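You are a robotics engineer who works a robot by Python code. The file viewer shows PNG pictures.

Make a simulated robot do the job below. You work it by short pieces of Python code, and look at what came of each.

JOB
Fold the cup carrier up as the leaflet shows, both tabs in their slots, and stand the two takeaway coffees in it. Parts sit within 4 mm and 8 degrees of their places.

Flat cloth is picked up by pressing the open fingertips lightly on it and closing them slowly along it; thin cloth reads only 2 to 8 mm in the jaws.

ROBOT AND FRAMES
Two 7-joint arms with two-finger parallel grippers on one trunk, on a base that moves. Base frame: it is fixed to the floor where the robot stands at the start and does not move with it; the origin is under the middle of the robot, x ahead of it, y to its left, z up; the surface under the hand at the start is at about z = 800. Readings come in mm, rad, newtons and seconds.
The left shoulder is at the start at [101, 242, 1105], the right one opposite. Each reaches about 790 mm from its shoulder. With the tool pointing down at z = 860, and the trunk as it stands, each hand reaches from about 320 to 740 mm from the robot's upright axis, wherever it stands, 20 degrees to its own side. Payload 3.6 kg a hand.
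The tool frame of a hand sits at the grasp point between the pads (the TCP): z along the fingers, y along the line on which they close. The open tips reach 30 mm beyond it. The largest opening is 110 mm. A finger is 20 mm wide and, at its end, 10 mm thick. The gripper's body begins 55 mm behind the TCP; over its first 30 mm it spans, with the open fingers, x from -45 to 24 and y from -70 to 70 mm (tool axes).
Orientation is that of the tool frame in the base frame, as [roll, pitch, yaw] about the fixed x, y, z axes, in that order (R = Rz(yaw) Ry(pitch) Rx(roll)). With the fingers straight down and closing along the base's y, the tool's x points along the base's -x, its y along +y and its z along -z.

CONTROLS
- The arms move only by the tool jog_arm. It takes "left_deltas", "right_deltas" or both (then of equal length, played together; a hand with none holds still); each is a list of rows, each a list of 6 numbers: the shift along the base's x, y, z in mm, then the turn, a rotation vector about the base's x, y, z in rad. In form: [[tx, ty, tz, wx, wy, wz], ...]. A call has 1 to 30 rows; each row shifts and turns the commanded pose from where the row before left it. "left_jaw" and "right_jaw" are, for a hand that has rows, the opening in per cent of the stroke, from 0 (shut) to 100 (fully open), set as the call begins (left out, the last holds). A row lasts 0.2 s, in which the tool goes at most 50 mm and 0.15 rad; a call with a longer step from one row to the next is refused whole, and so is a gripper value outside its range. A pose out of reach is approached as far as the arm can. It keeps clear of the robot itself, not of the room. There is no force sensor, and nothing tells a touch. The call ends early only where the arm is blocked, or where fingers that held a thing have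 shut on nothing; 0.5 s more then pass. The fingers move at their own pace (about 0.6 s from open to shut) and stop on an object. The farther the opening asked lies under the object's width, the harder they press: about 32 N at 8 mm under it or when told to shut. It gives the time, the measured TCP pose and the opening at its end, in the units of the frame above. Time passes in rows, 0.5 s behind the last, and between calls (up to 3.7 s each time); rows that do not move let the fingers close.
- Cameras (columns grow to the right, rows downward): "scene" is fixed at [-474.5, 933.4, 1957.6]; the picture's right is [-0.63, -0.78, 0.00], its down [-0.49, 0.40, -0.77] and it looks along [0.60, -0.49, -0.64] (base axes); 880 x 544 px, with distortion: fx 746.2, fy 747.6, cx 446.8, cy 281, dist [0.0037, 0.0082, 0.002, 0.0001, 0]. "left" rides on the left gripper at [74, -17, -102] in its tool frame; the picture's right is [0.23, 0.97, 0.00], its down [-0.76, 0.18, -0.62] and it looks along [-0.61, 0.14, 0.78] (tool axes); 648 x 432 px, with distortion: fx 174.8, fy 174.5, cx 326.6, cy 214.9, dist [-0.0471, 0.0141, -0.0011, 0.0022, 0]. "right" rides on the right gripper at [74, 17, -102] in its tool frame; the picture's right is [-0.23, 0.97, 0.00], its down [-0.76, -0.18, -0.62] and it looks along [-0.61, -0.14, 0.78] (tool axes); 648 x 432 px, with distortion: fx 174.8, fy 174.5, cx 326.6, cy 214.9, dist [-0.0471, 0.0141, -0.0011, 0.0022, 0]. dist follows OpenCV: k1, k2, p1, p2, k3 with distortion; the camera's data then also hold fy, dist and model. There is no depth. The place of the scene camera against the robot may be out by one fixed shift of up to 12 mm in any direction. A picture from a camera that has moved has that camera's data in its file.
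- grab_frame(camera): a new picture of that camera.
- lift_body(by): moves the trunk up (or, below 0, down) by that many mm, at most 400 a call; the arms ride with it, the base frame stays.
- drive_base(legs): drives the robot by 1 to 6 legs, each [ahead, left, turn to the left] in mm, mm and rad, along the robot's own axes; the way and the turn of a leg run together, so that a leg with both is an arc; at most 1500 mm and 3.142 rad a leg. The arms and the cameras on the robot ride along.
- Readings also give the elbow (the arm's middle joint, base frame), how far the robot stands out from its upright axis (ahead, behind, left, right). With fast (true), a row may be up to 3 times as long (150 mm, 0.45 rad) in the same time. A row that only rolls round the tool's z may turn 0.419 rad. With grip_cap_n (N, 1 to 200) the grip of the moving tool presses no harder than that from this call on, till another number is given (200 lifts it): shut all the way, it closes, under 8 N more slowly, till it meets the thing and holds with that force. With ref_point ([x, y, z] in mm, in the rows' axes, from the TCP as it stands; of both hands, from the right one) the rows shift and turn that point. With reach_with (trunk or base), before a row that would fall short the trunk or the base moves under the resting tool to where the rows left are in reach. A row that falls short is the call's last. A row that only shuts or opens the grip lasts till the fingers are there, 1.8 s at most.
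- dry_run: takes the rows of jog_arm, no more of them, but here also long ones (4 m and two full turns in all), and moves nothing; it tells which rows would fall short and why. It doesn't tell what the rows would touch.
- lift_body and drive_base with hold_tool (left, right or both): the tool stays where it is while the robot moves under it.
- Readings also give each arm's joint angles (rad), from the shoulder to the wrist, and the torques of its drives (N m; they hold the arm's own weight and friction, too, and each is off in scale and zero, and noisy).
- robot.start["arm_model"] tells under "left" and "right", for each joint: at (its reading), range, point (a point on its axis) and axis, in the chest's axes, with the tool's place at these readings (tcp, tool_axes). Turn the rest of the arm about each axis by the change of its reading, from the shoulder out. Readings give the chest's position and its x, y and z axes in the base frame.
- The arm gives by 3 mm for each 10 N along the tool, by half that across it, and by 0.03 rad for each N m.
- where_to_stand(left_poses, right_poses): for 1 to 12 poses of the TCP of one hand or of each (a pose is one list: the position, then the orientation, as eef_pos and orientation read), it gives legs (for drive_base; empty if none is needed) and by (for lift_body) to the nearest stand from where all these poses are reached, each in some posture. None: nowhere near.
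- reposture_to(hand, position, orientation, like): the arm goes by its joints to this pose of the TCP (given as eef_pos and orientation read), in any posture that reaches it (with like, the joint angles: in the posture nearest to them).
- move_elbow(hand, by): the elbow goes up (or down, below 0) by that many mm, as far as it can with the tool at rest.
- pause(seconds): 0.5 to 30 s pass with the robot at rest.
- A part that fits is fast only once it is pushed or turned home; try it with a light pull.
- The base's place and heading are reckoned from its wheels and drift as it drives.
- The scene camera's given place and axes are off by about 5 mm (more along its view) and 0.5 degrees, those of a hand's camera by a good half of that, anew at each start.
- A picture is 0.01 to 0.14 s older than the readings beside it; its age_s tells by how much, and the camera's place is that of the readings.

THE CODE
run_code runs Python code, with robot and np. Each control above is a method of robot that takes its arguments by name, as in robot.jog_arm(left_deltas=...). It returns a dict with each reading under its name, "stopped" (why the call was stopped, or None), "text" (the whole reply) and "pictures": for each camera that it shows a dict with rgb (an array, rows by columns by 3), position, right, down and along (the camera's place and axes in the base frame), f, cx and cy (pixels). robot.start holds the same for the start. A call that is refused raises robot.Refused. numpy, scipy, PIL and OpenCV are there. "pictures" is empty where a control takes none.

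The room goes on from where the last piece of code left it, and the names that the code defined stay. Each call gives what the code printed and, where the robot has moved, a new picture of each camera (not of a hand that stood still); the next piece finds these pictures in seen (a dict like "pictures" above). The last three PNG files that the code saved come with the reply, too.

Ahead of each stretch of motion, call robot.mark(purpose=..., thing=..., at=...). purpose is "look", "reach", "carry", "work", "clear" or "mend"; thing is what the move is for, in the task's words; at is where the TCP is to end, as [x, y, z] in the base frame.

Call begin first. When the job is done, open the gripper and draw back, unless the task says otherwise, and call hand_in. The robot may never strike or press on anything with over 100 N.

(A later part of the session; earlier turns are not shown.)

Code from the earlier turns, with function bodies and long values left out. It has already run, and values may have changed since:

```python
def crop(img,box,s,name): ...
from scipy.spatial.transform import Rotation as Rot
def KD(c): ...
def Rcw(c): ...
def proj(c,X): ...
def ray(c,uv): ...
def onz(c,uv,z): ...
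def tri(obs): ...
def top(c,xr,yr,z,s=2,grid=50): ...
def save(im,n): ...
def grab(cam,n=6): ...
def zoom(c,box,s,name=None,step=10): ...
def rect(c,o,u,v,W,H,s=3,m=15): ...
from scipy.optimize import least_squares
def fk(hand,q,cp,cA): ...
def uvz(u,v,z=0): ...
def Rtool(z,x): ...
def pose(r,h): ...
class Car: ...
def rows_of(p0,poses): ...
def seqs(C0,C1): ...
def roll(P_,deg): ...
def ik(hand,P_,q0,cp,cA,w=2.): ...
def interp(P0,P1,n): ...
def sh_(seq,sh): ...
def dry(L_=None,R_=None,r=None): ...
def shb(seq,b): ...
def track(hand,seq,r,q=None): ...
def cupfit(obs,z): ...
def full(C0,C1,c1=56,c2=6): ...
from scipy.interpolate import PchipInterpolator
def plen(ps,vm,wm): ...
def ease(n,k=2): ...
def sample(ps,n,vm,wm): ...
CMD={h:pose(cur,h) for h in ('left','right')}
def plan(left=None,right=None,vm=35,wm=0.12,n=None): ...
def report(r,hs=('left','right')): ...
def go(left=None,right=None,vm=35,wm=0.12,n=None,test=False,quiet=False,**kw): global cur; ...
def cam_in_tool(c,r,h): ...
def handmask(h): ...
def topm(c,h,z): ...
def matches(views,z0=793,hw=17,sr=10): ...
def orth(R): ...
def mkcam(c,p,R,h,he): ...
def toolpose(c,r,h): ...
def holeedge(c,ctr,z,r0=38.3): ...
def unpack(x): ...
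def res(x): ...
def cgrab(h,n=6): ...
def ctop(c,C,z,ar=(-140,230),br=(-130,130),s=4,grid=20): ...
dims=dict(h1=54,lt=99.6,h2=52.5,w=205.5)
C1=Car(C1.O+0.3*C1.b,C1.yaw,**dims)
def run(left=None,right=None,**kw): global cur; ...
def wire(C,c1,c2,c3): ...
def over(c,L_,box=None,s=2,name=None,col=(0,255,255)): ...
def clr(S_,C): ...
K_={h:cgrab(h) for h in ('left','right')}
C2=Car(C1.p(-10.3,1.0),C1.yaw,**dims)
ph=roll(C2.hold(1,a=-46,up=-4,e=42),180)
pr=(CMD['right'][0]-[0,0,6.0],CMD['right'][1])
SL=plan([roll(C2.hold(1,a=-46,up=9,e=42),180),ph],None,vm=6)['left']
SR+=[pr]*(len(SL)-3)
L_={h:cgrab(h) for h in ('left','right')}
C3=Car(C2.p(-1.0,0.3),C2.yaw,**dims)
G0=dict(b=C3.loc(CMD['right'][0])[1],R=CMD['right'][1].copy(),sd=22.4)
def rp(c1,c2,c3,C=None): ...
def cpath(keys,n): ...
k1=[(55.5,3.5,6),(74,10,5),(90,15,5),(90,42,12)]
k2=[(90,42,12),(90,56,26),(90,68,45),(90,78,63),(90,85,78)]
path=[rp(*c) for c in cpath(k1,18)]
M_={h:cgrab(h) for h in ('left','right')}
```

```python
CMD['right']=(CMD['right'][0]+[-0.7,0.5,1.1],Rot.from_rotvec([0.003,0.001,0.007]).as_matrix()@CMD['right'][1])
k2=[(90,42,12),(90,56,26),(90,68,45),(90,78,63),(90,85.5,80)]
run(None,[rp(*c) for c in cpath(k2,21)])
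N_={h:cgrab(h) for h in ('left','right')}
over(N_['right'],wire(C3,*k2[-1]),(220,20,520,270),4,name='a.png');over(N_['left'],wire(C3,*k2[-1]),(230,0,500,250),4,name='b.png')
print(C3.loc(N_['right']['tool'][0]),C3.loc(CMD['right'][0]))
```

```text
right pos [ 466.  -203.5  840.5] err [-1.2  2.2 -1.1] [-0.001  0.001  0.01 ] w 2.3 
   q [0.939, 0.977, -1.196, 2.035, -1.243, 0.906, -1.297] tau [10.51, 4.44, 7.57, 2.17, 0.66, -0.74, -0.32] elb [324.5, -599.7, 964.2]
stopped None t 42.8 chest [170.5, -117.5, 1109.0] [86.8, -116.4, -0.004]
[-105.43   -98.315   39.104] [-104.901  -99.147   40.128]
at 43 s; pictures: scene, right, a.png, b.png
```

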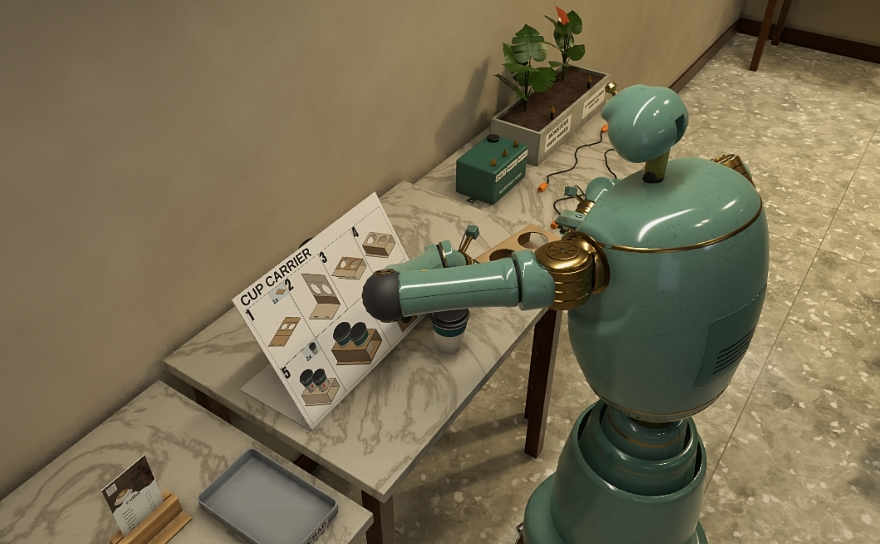

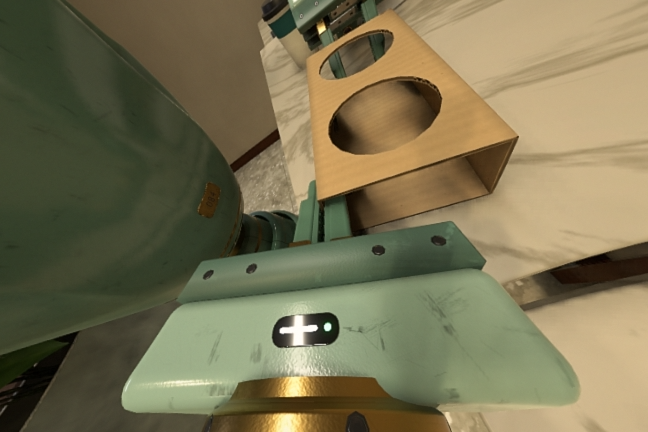

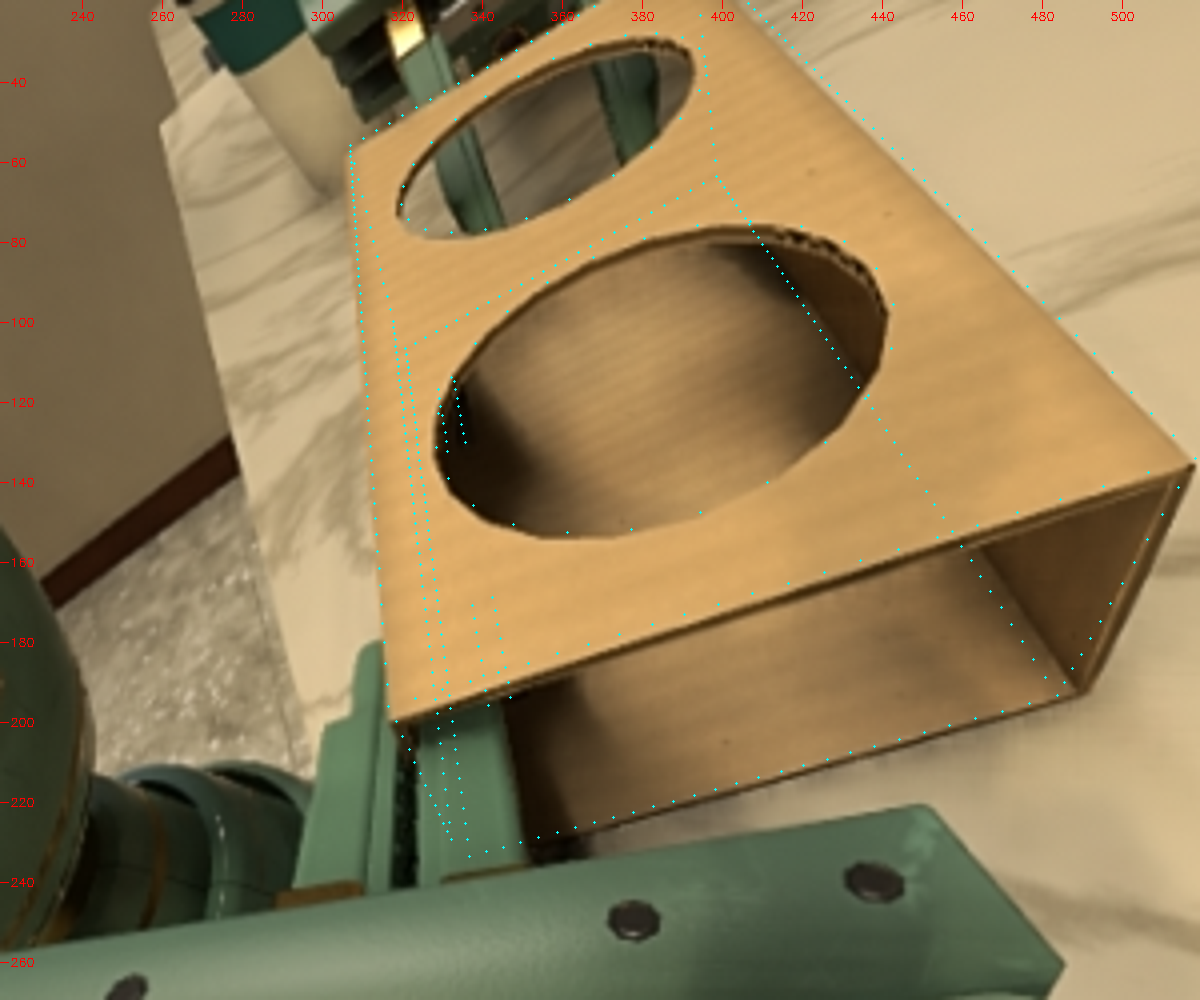

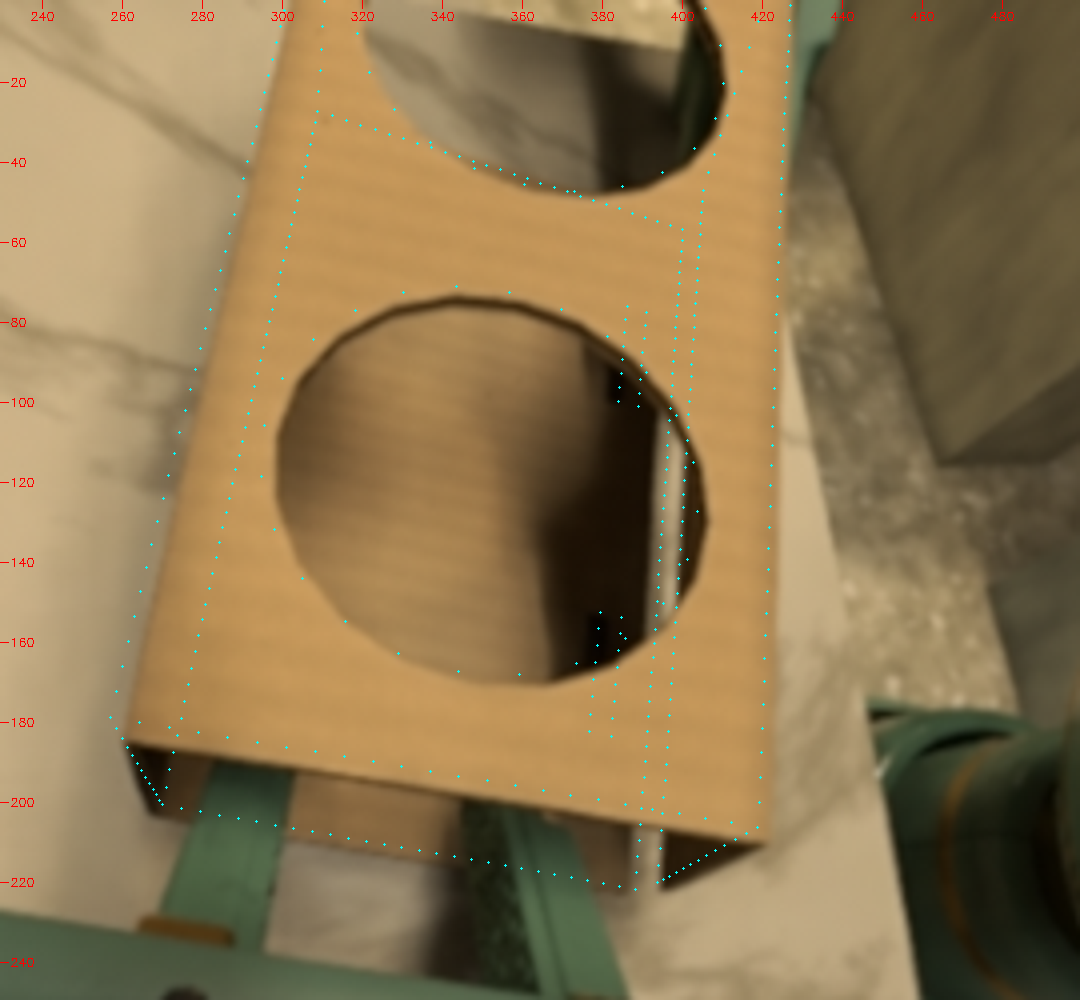

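```python
def gam(c,g=0.45):
    d=dict(c);d['rgb']=(255*(c['rgb']/255.)**g).astype(np.uint8);return d
N_['left']=cgrab('left',16)
zoom(gam(N_['left']),(340,70,440,235),7,'a.png')
def fitcar(obs,C,c0,lines=()):
    def f(x):
        Cx=Car(C.p(x[0],x[1]),C.yaw+np.radians(x[2]),**dims);c1,c2,c3=x[3:6]
        P1=Cx.O;P2=P1+Cx.h1*Cx.d(c1);P3=P2+Cx.lt*Cx.d(c1+c2);P4=P3+Cx.h2*Cx.d(c1+c2+c3);PP=[Cx.p(-113,0,1.5),P1,P2,P3,P4];o=[]
        for c,i,s_,uv in obs: o+=list(proj(c,PP[i]+s_*x[6]/2*Cx.b)[0]-uv)
        for c,i,uv in lines:
            q=proj(c,[PP[i]+t*Cx.b for t in np.linspace(-103,103,1200)]);k=np.abs(q[:,1]-uv[1]).argmin();o.append(np.interp(uv[1],q[::(1 if q[-1,1]>q[0,1] else -1),1],q[::(1 if q[-1,1]>q[0,1] else -1),0])-uv[0])
        return np.array(o+[(x[6]-206)/1.])
    s=least_squares(f,np.r_[0,0,0,c0,206]);print(s.x,s.fun.round(1));return s.x
r_,l_=N_['right'],N_['left']
xN=fitcar([(r_,2,-1,(516.2,137)),(r_,1,-1,(490,192.2)),(r_,3,-1,(319.2,200.5)),(r_,3,1,(307.3,58)),(l_,2,1,(261.7,185.2)),(l_,1,1,(268.7,202.3)),(l_,3,1,(420.5,210.7)),(l_,4,1,(395.8,221.2)),(l_,0,1,(386.5,222.5))],C3,k2[-1],[(l_,0,(394,104.5)),(l_,0,(390.7,157))])
for h in N_: print(h,C3.loc(N_[h]['tool'][0]),Rot.from_matrix(N_[h]['tool'][1]@CMD[h][1].T).as_rotvec(),C3.loc(N_[h]['position']))
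save(ctop(gam(N_['left']),C3,803,ar=(-140,20),s=5,grid=10),'b.png')
```

```text
[  2.908   1.03    0.567  95.046  81.912  78.051 208.012] [ 0.1 -1.4  0.7 -0.3 -1.5 -0.1 -1.2  1.4 -0.4 -1.6 -1.2  0.5 -0.3 -0.8 -0.1  1.2  0.7 -0.1  0.9  1.   2. ]
left [-46.307 108.36   28.901] [-0.011  0.001 -0.007] [-28.549 135.759 155.931]
right [-105.43   -98.315   39.104] [-0.002  0.001  0.01 ] [ -60.126 -163.44   138.954]
at 43 s; pictures: a.png, b.png
```

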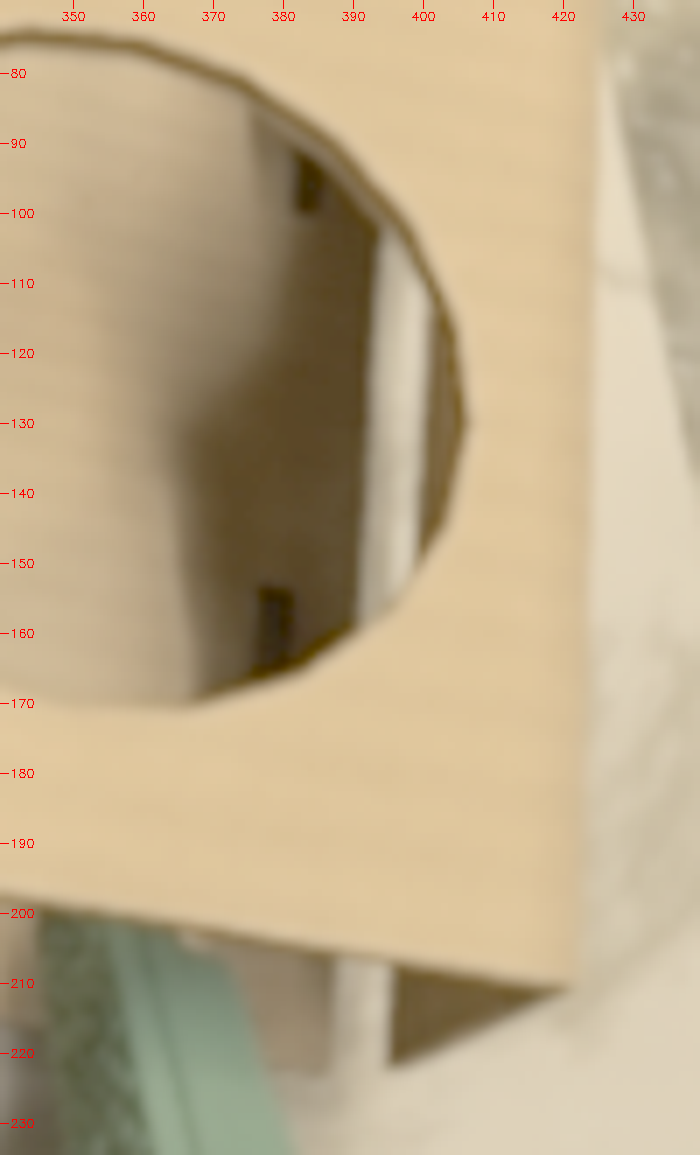

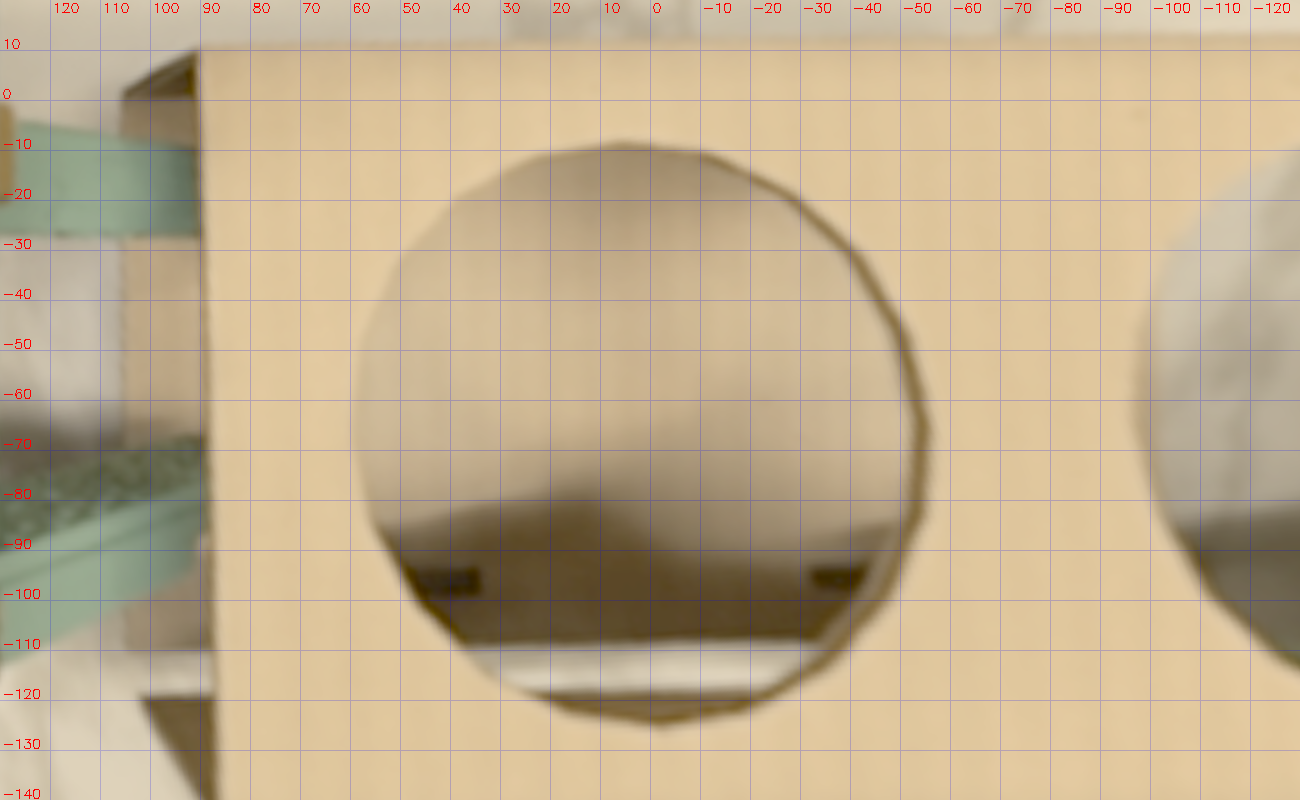

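```python
C4=Car(C3.p(3.3,1.0),C3.yaw+np.radians(0.57),**dims)
Qz=Rot.from_euler('z',0.57,degrees=True).as_matrix()
CMD['right']=(CMD['right'][0]+[-0.7,1.1,-0.8],Qz@CMD['right'][1]);G0['R']=Qz@G0['R'];G0['b']=C4.loc(CMD['right'][0])[1]
print(C4.loc(CMD['right'][0]),C4.loc(rp(95,81.2,79.3,C4)[0]))
run(None,[rp(*c,C4) for c in cpath([(95,81.2,79.3),(92,84.4,86),(90,86.8,92.5)],7)])
O_={h:cgrab(h,12) for h in ('left','right')}
print(C4.loc(O_['right']['tool'][0]),C4.loc(CMD['right'][0]))
over(O_['right'],wire(C4,90,86.8,92.5),(240,0,560,250),4,name='a.png');zoom(gam(O_['left']),(250,60,440,235),6,'b.png')
save(ctop(gam(O_['left']),C4,803,ar=(-140,20),s=5,grid=10),'c.png')
```

```text
[-109.803  -97.914   39.328] [-109.696  -97.914   38.709]
right pos [ 476.5 -205.1  838.9] err [-0.1 -1.4  0.2] [-0.001  0.004  0.001] w 2.3 
   q [0.902, 0.986, -1.166, 2.058, -1.295, 0.81, -1.436] tau [9.28, 4.82, 7.01, 2.74, 0.55, -1.04, -0.13] elb [316.3, -607.3, 960.2]
stopped None t 44.4 chest [170.5, -117.4, 1109.0] [86.7, -116.4, -0.004]
[-99.407 -99.497  37.194] [-99.718 -97.914  37.161]
at 44 s; pictures: scene, right, a.png, b.png, c.png
```

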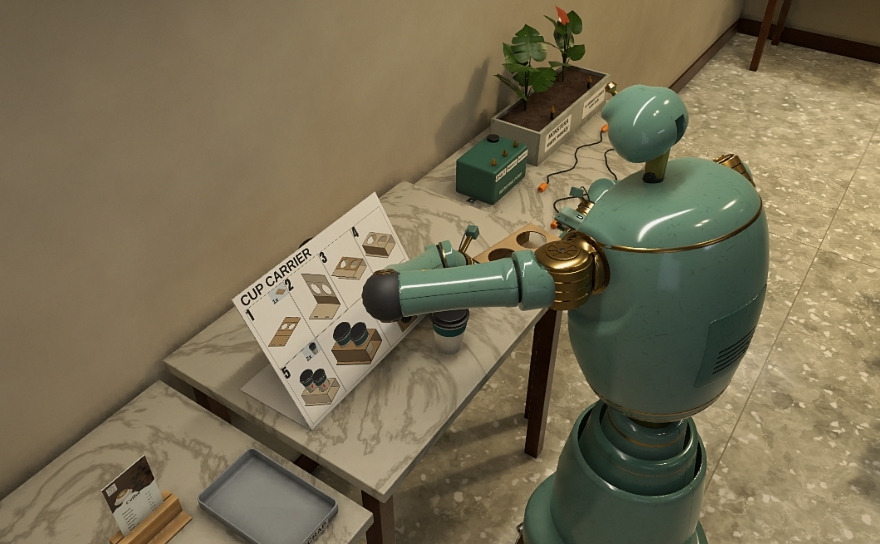

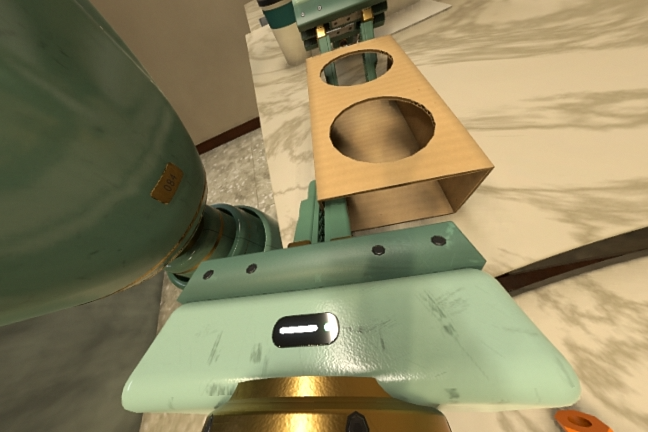

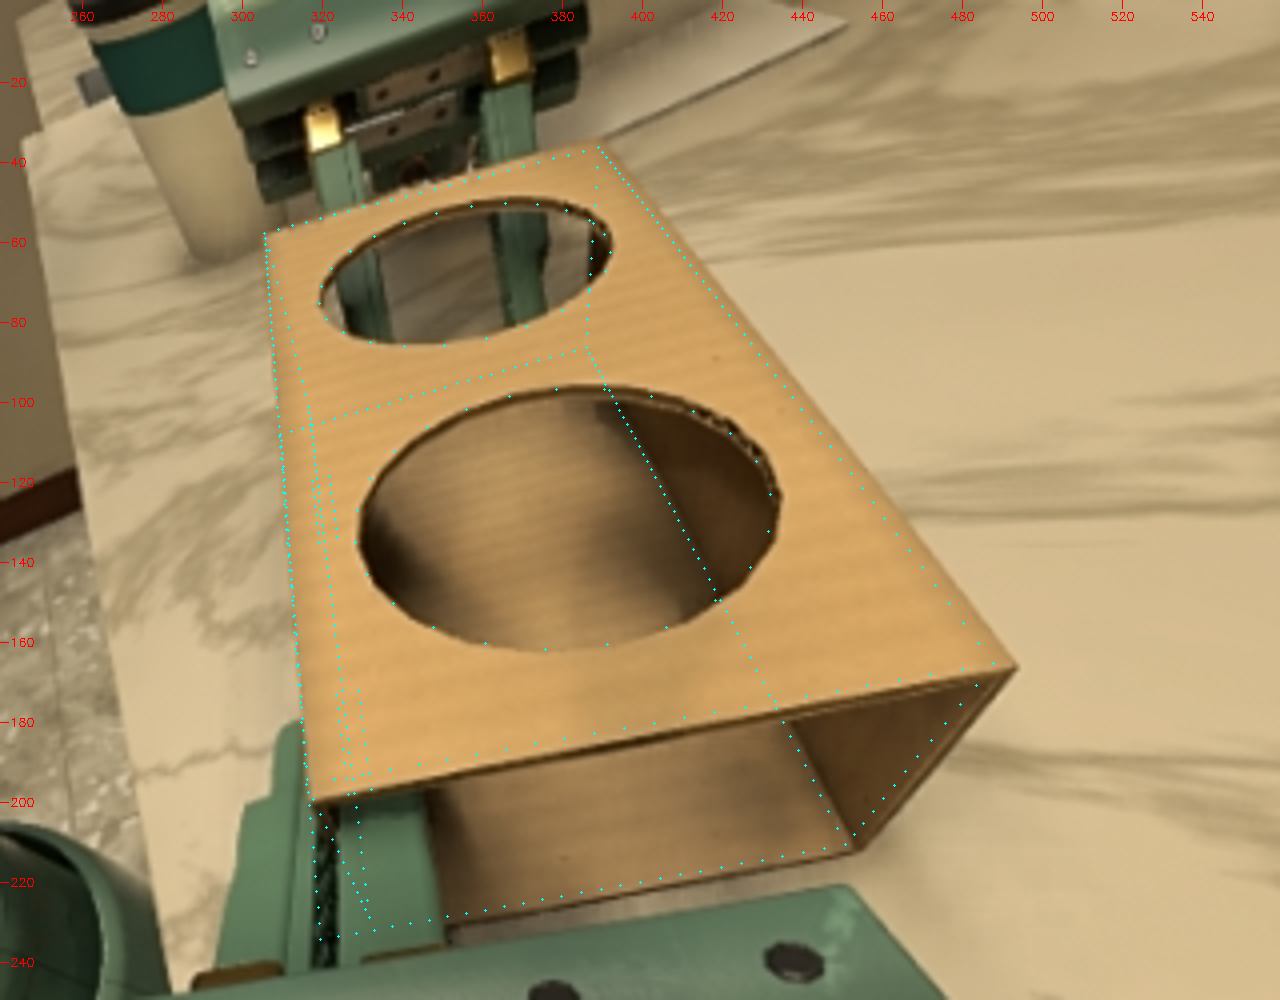

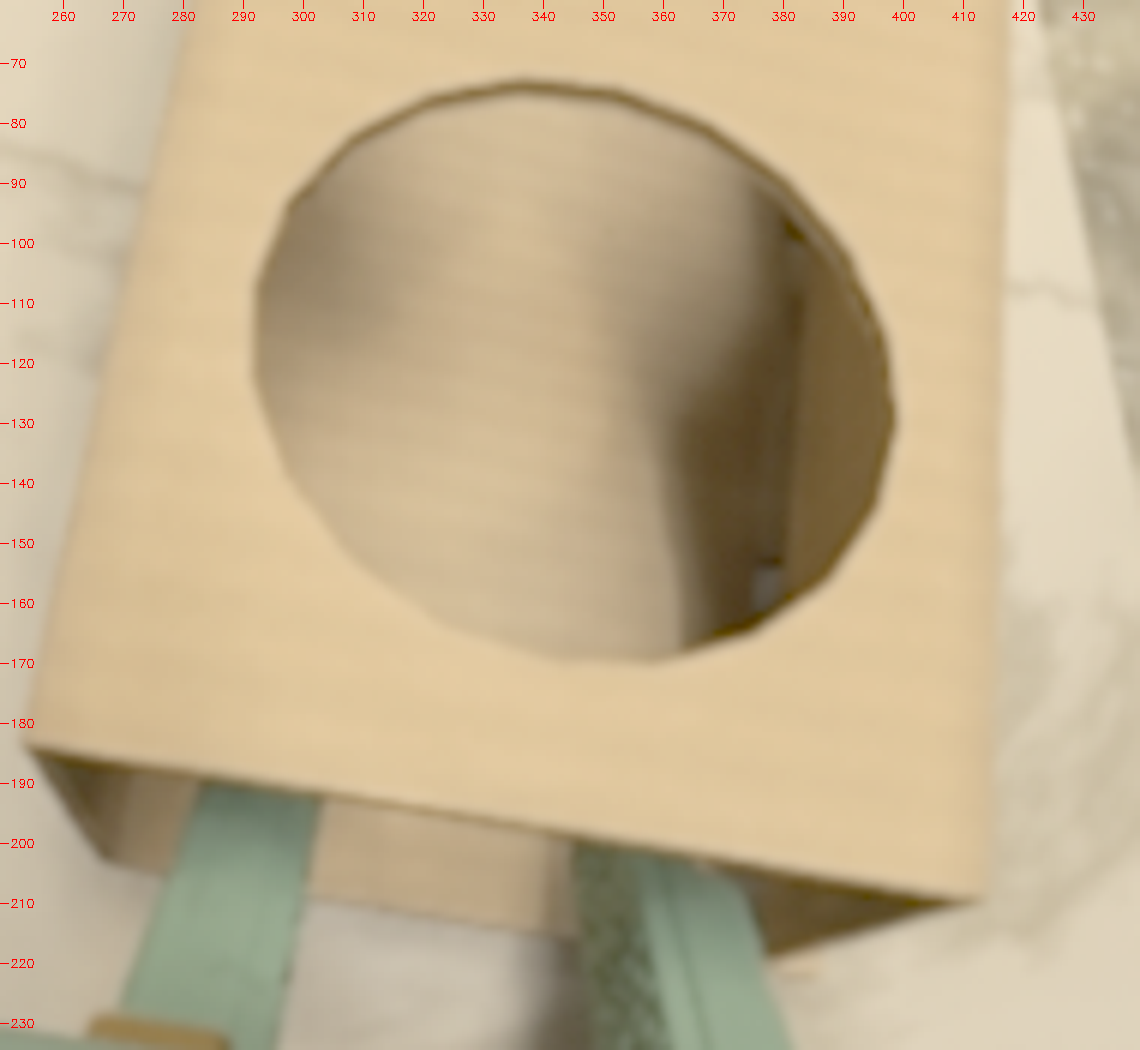

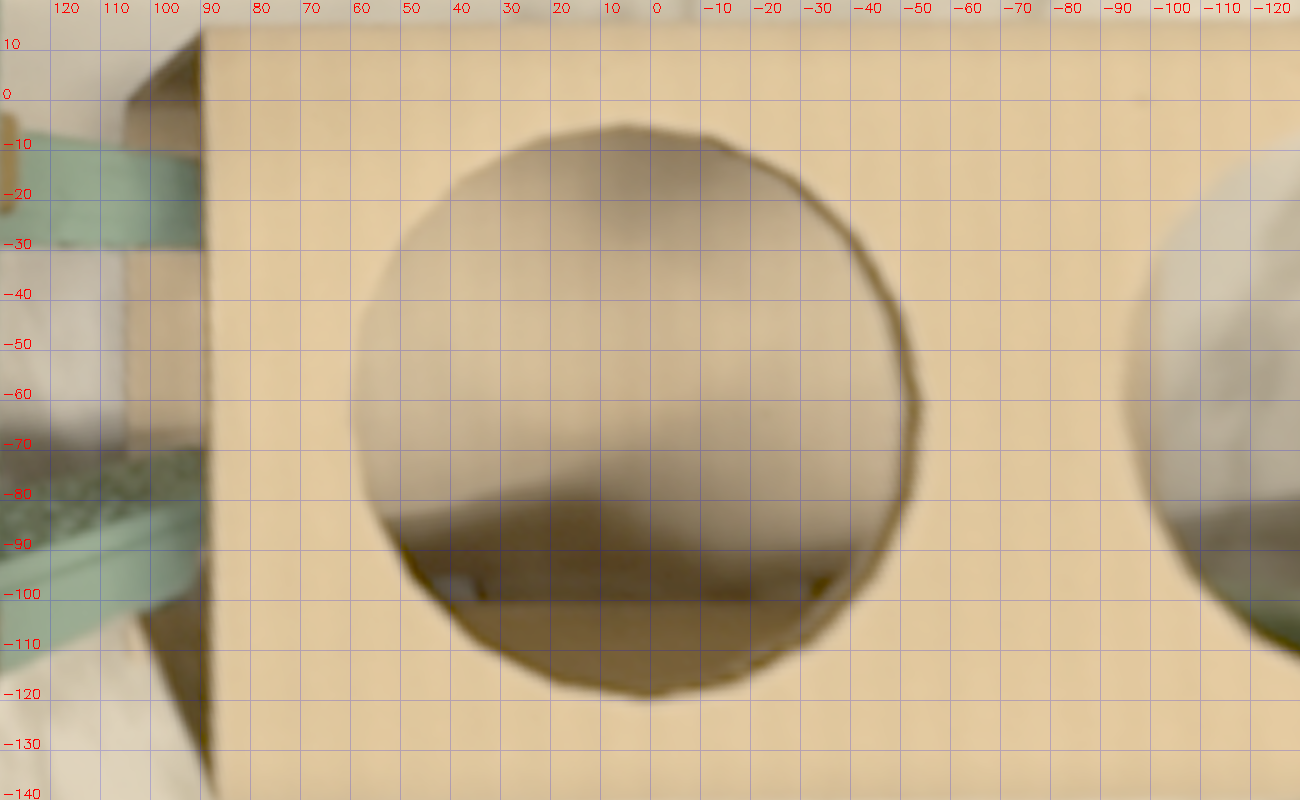

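```python
C5=Car(C4.p(1.2,0),C4.yaw,**dims)
pf=rp(90,90,90,C5);pp=(pf[0]-[0,0,2.5],pf[1])
robot.mark(purpose="work",thing="both tabs into their slots",at=list(pf[0]))
run(None,[rp(90,87.5,92.3,C5),rp(90,88.4,91.6,C5),rp(90,89.3,90.7,C5),pf,(pf[0]-[0,0,1.3],pf[1]),pp])
P_={h:cgrab(h,12) for h in ('left','right')}
print(C5.loc(P_['right']['tool'][0]),C5.loc(CMD['right'][0]))
over(P_['right'],wire(C5,90,90,90),(240,0,560,250),4,name='a.png');zoom(gam(P_['left']),(250,60,440,235),6,'b.png')
save(ctop(gam(P_['left']),C5,803,ar=(-140,20),s=5,grid=10),'c.png')
```

```text
right pos [ 477.5 -204.5  833.7] err [-0.4 -0.9  3.1] [-0.    -0.004  0.002] w 2.3 
   q [0.888, 0.983, -1.164, 2.049, -1.293, 0.801, -1.466] tau [5.86, 6.69, 3.9, -1.05, -0.54, -0.62, -0.09] elb [319.0, -602.4, 956.8]
stopped None t 45.6 chest [168.9, -118.5, 1108.8] [86.7, -116.4, -0.004]
[-99.894 -98.89   31.885] [-99.6   -97.914  29.1  ]
at 46 s; pictures: scene, right, a.png, b.png, c.png
```

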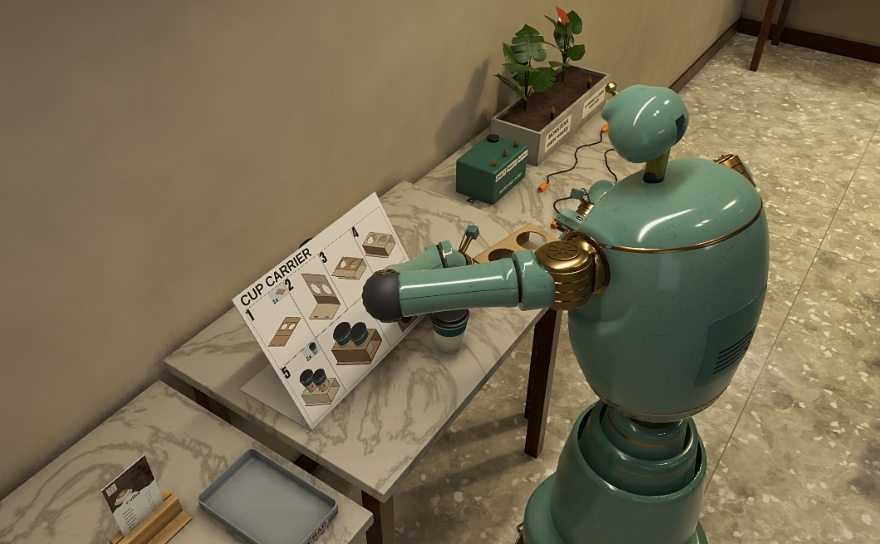

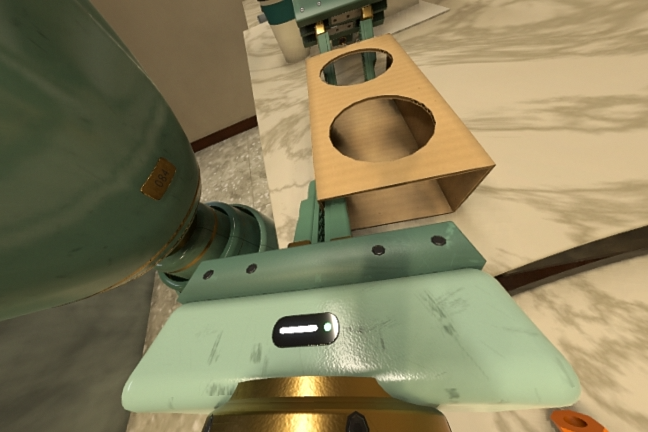

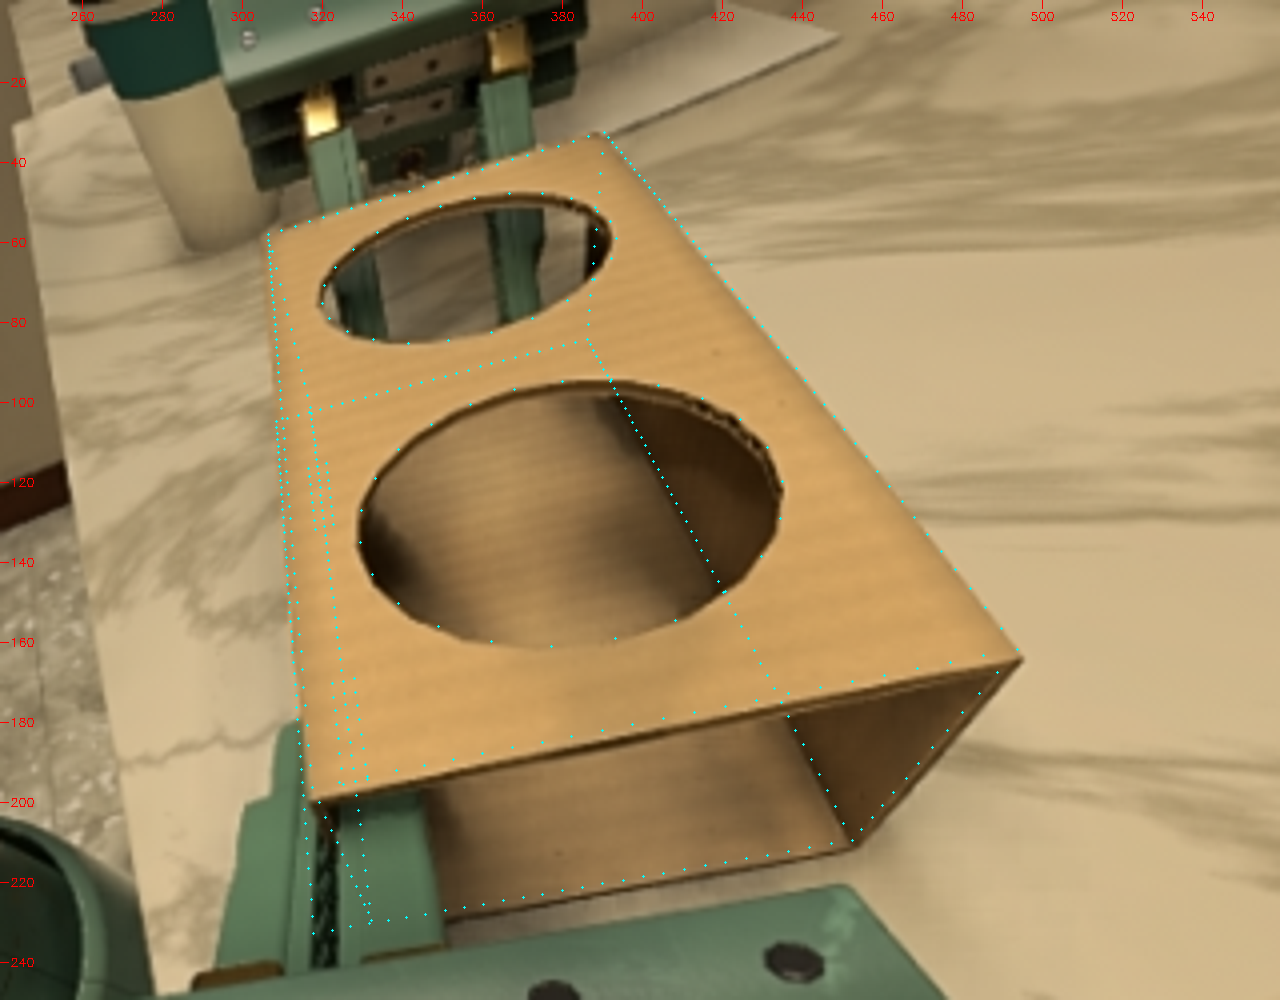

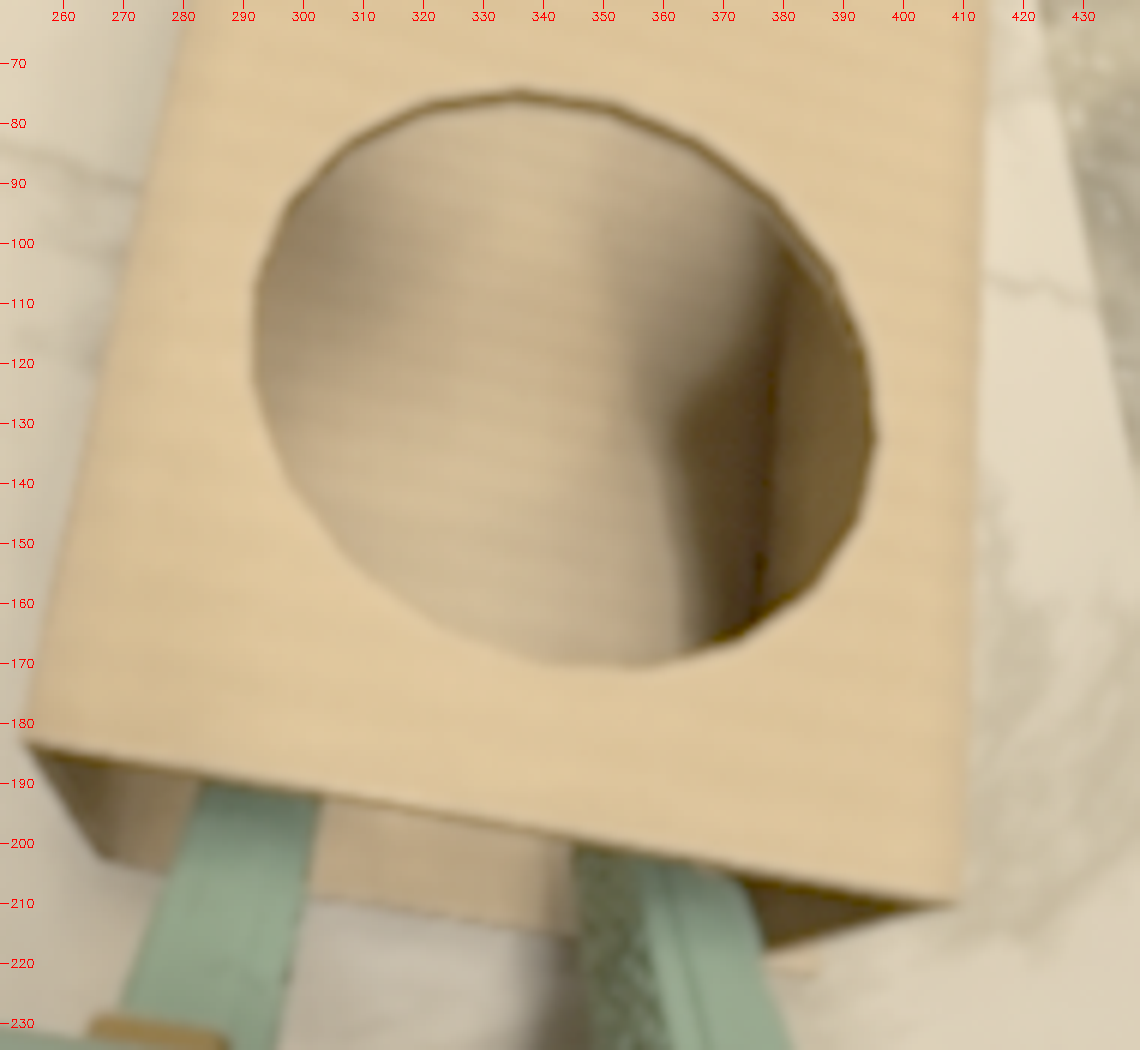

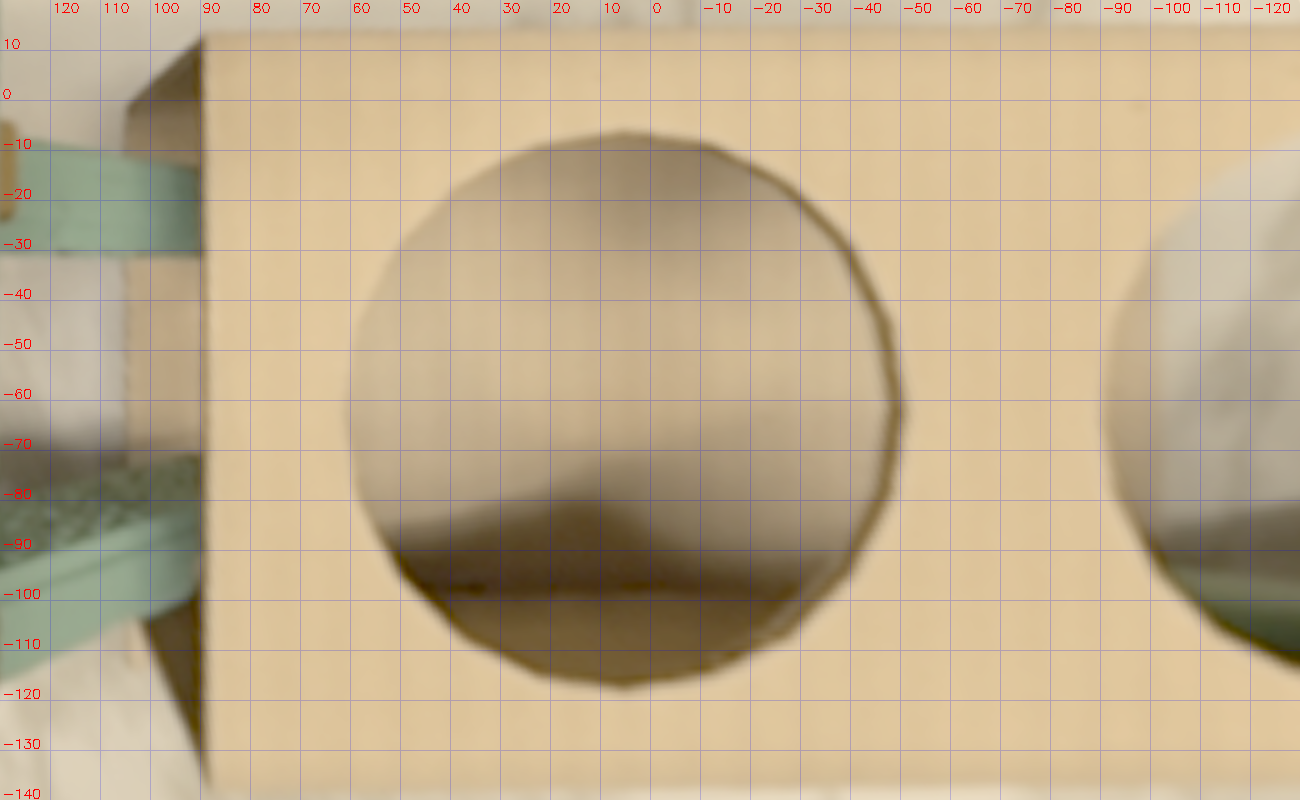

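```python
robot.mark(purpose="work",thing="light pull on the tabs",at=list(pf[0]+[0,0,3.5]))
run(None,[(pf[0]+[0,0,z],pf[1]) for z in (-0.5,1.5,3.5)])
Q_={h:cgrab(h,12) for h in ('left','right')}
print(C5.loc(Q_['right']['tool'][0]),C5.loc(CMD['right'][0]))
over(Q_['right'],wire(C5,90,90,90),(240,0,560,250),4,name='a.png');zoom(gam(Q_['left']),(250,60,440,235),6,'b.png')
save(ctop(gam(Q_['left']),C5,803,ar=(-150,20),s=5,grid=10),'c.png')
```

```text
right pos [ 479.4 -205.2  834.9] err [ 1.5 -1.6 -1.7] [0.    0.006 0.004] w 2.3 
   q [0.895, 0.981, -1.162, 2.047, -1.292, 0.812, -1.457] tau [10.56, 4.18, 7.43, 2.85, 0.71, -0.85, -0.27] elb [318.5, -606.7, 959.7]
stopped None t 46.6 chest [170.3, -118.0, 1109.9] [86.8, -116.5, -0.004]
[-98.313 -99.507  33.642] [-99.6   -97.914  35.1  ]
at 47 s; pictures: scene, a.png, b.png, c.png
```

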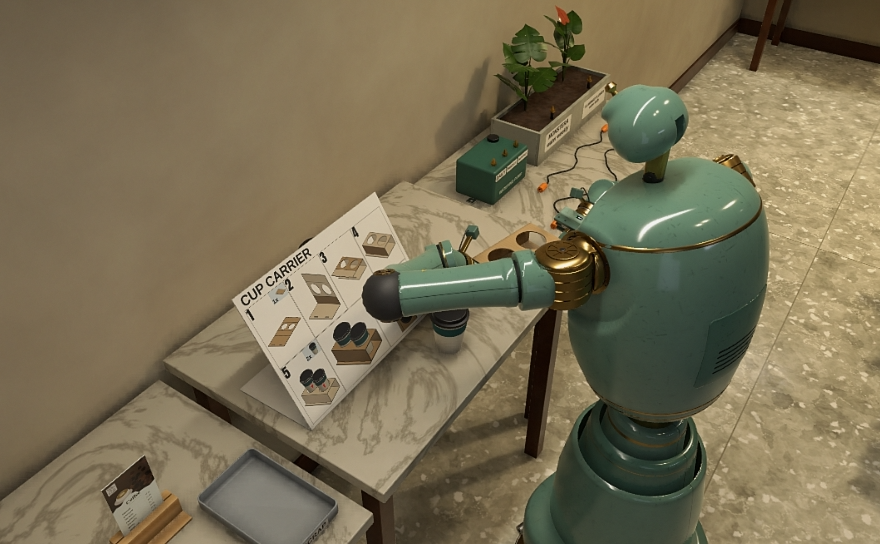

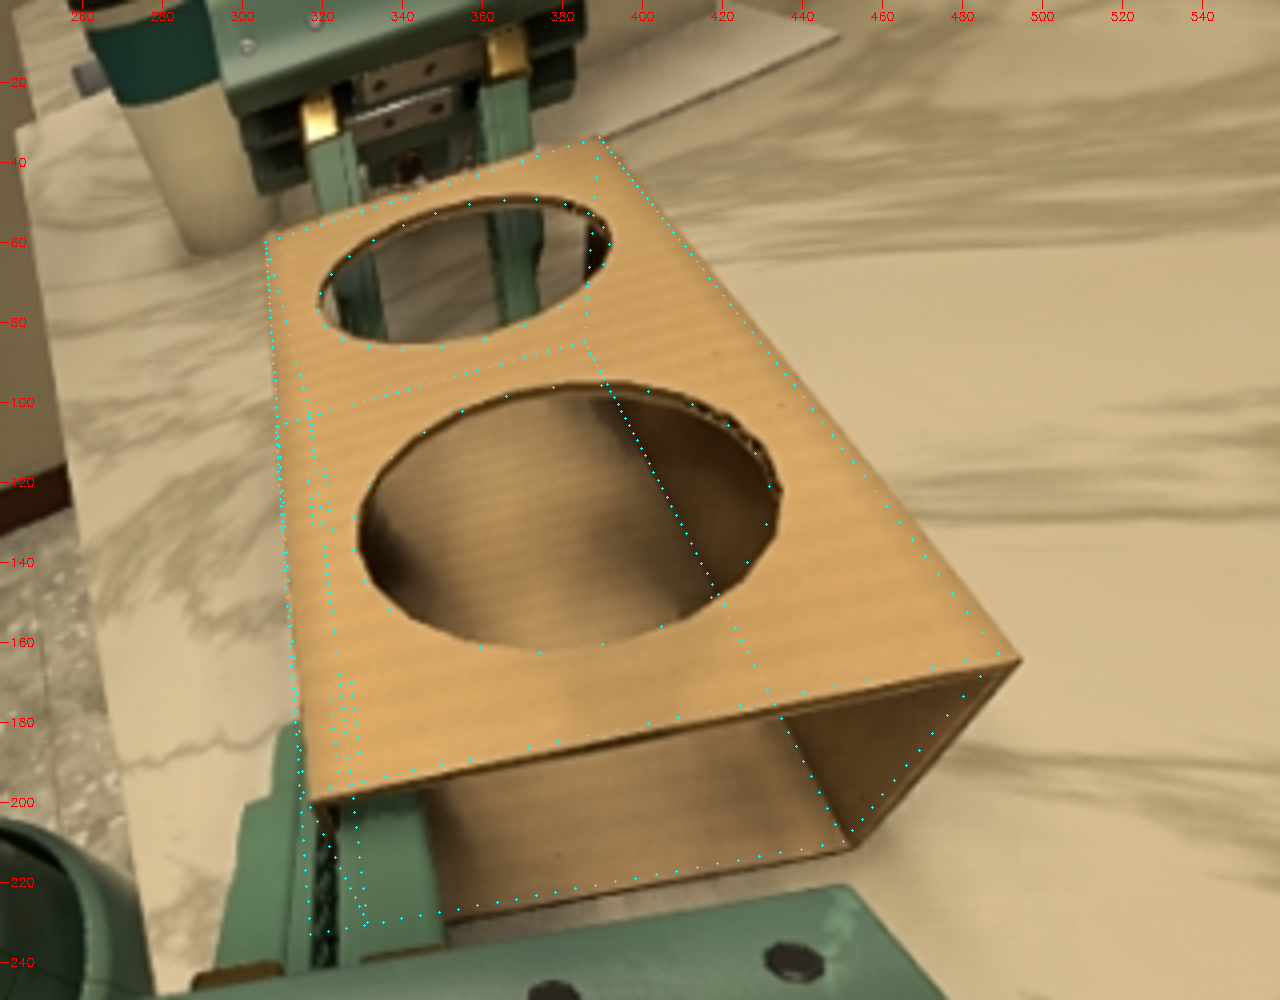

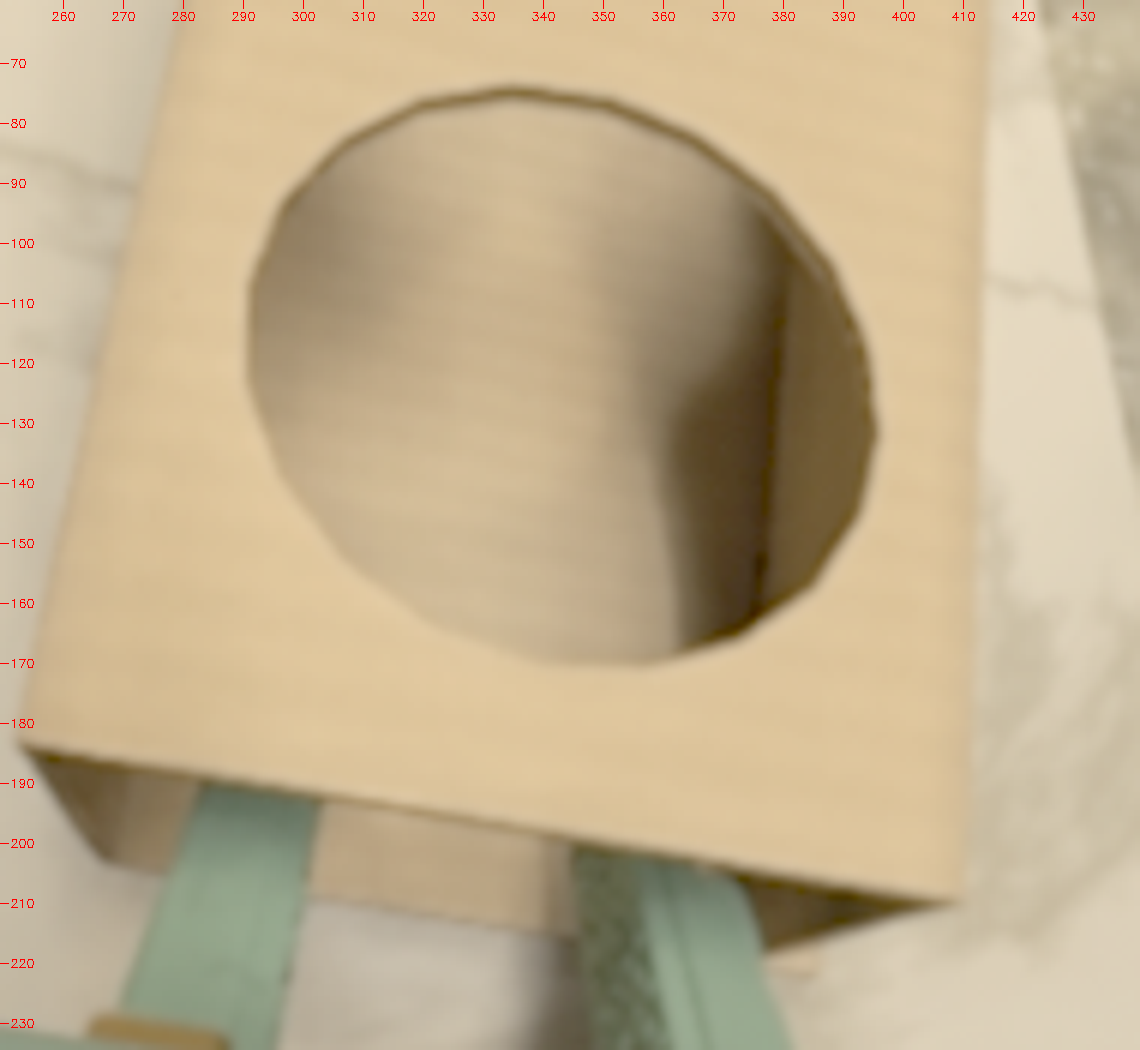

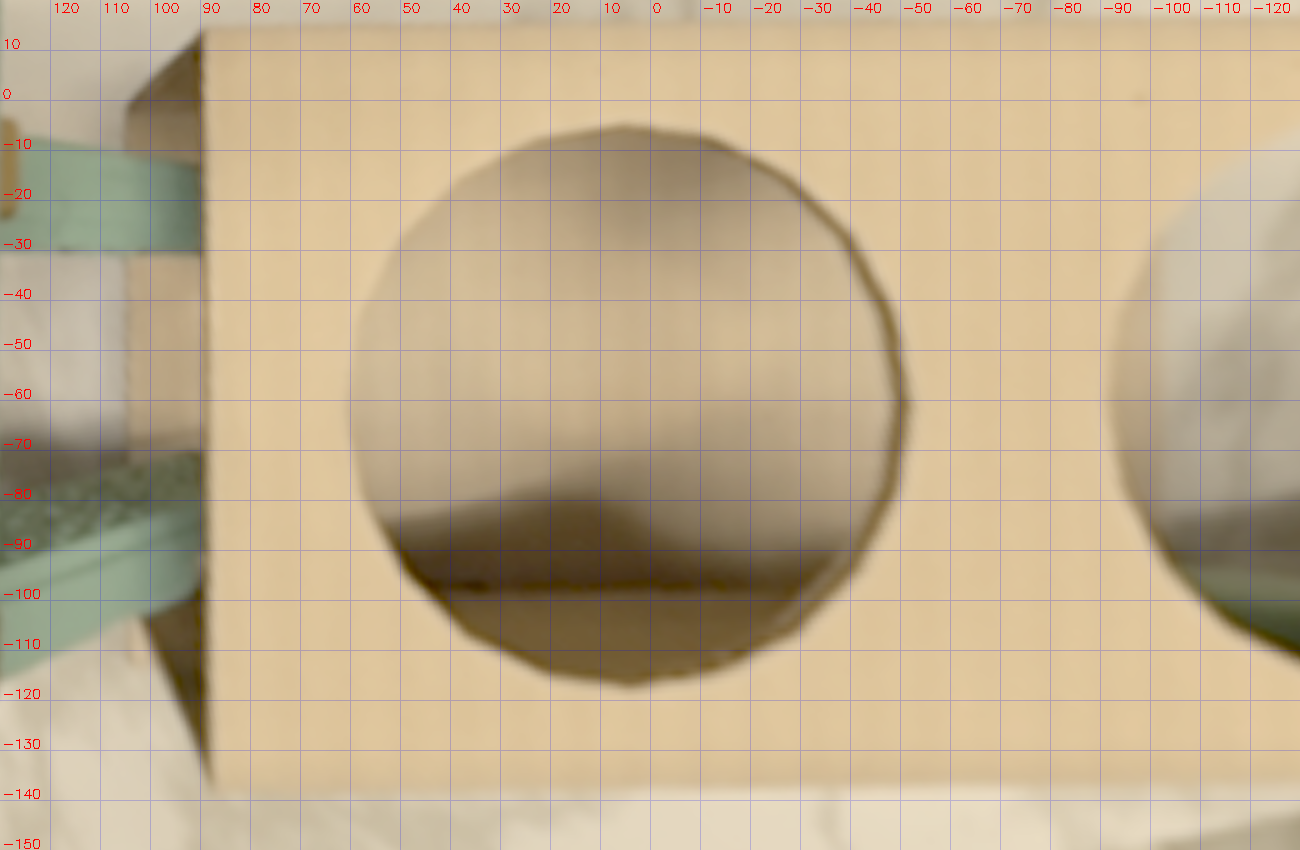

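```python
run(None,[(pf[0]+[0,0,z],pf[1]) for z in (5,6.5)])
R_={h:cgrab(h,12) for h in ('left','right')}
print(C5.loc(R_['right']['tool'][0]),C5.loc(CMD['right'][0]))
over(R_['right'],wire(C5,90,90,90),(240,0,560,250),4,name='a.png');zoom(gam(R_['left']),(250,60,440,235),6,'b.png')
save(ctop(gam(R_['left']),C5,803,ar=(-150,20),s=5,grid=10),'c.png')
```

```text
right pos [ 478.2 -204.8  839.7] err [ 0.3 -1.2  0.1] [0.003 0.005 0.001] w 2.3 
   q [0.897, 0.988, -1.159, 2.061, -1.293, 0.806, -1.445] tau [9.45, 5.81, 7.61, 2.81, 0.6, -0.69, -0.19] elb [316.8, -604.7, 961.8]
stopped None t 47.3 chest [170.2, -117.9, 1110.0] [86.8, -116.4, -0.004]
[-99.45  -99.923  38.496] [-99.6   -97.914  38.1  ]
at 47 s; pictures: scene, right, a.png, b.png, c.png
```

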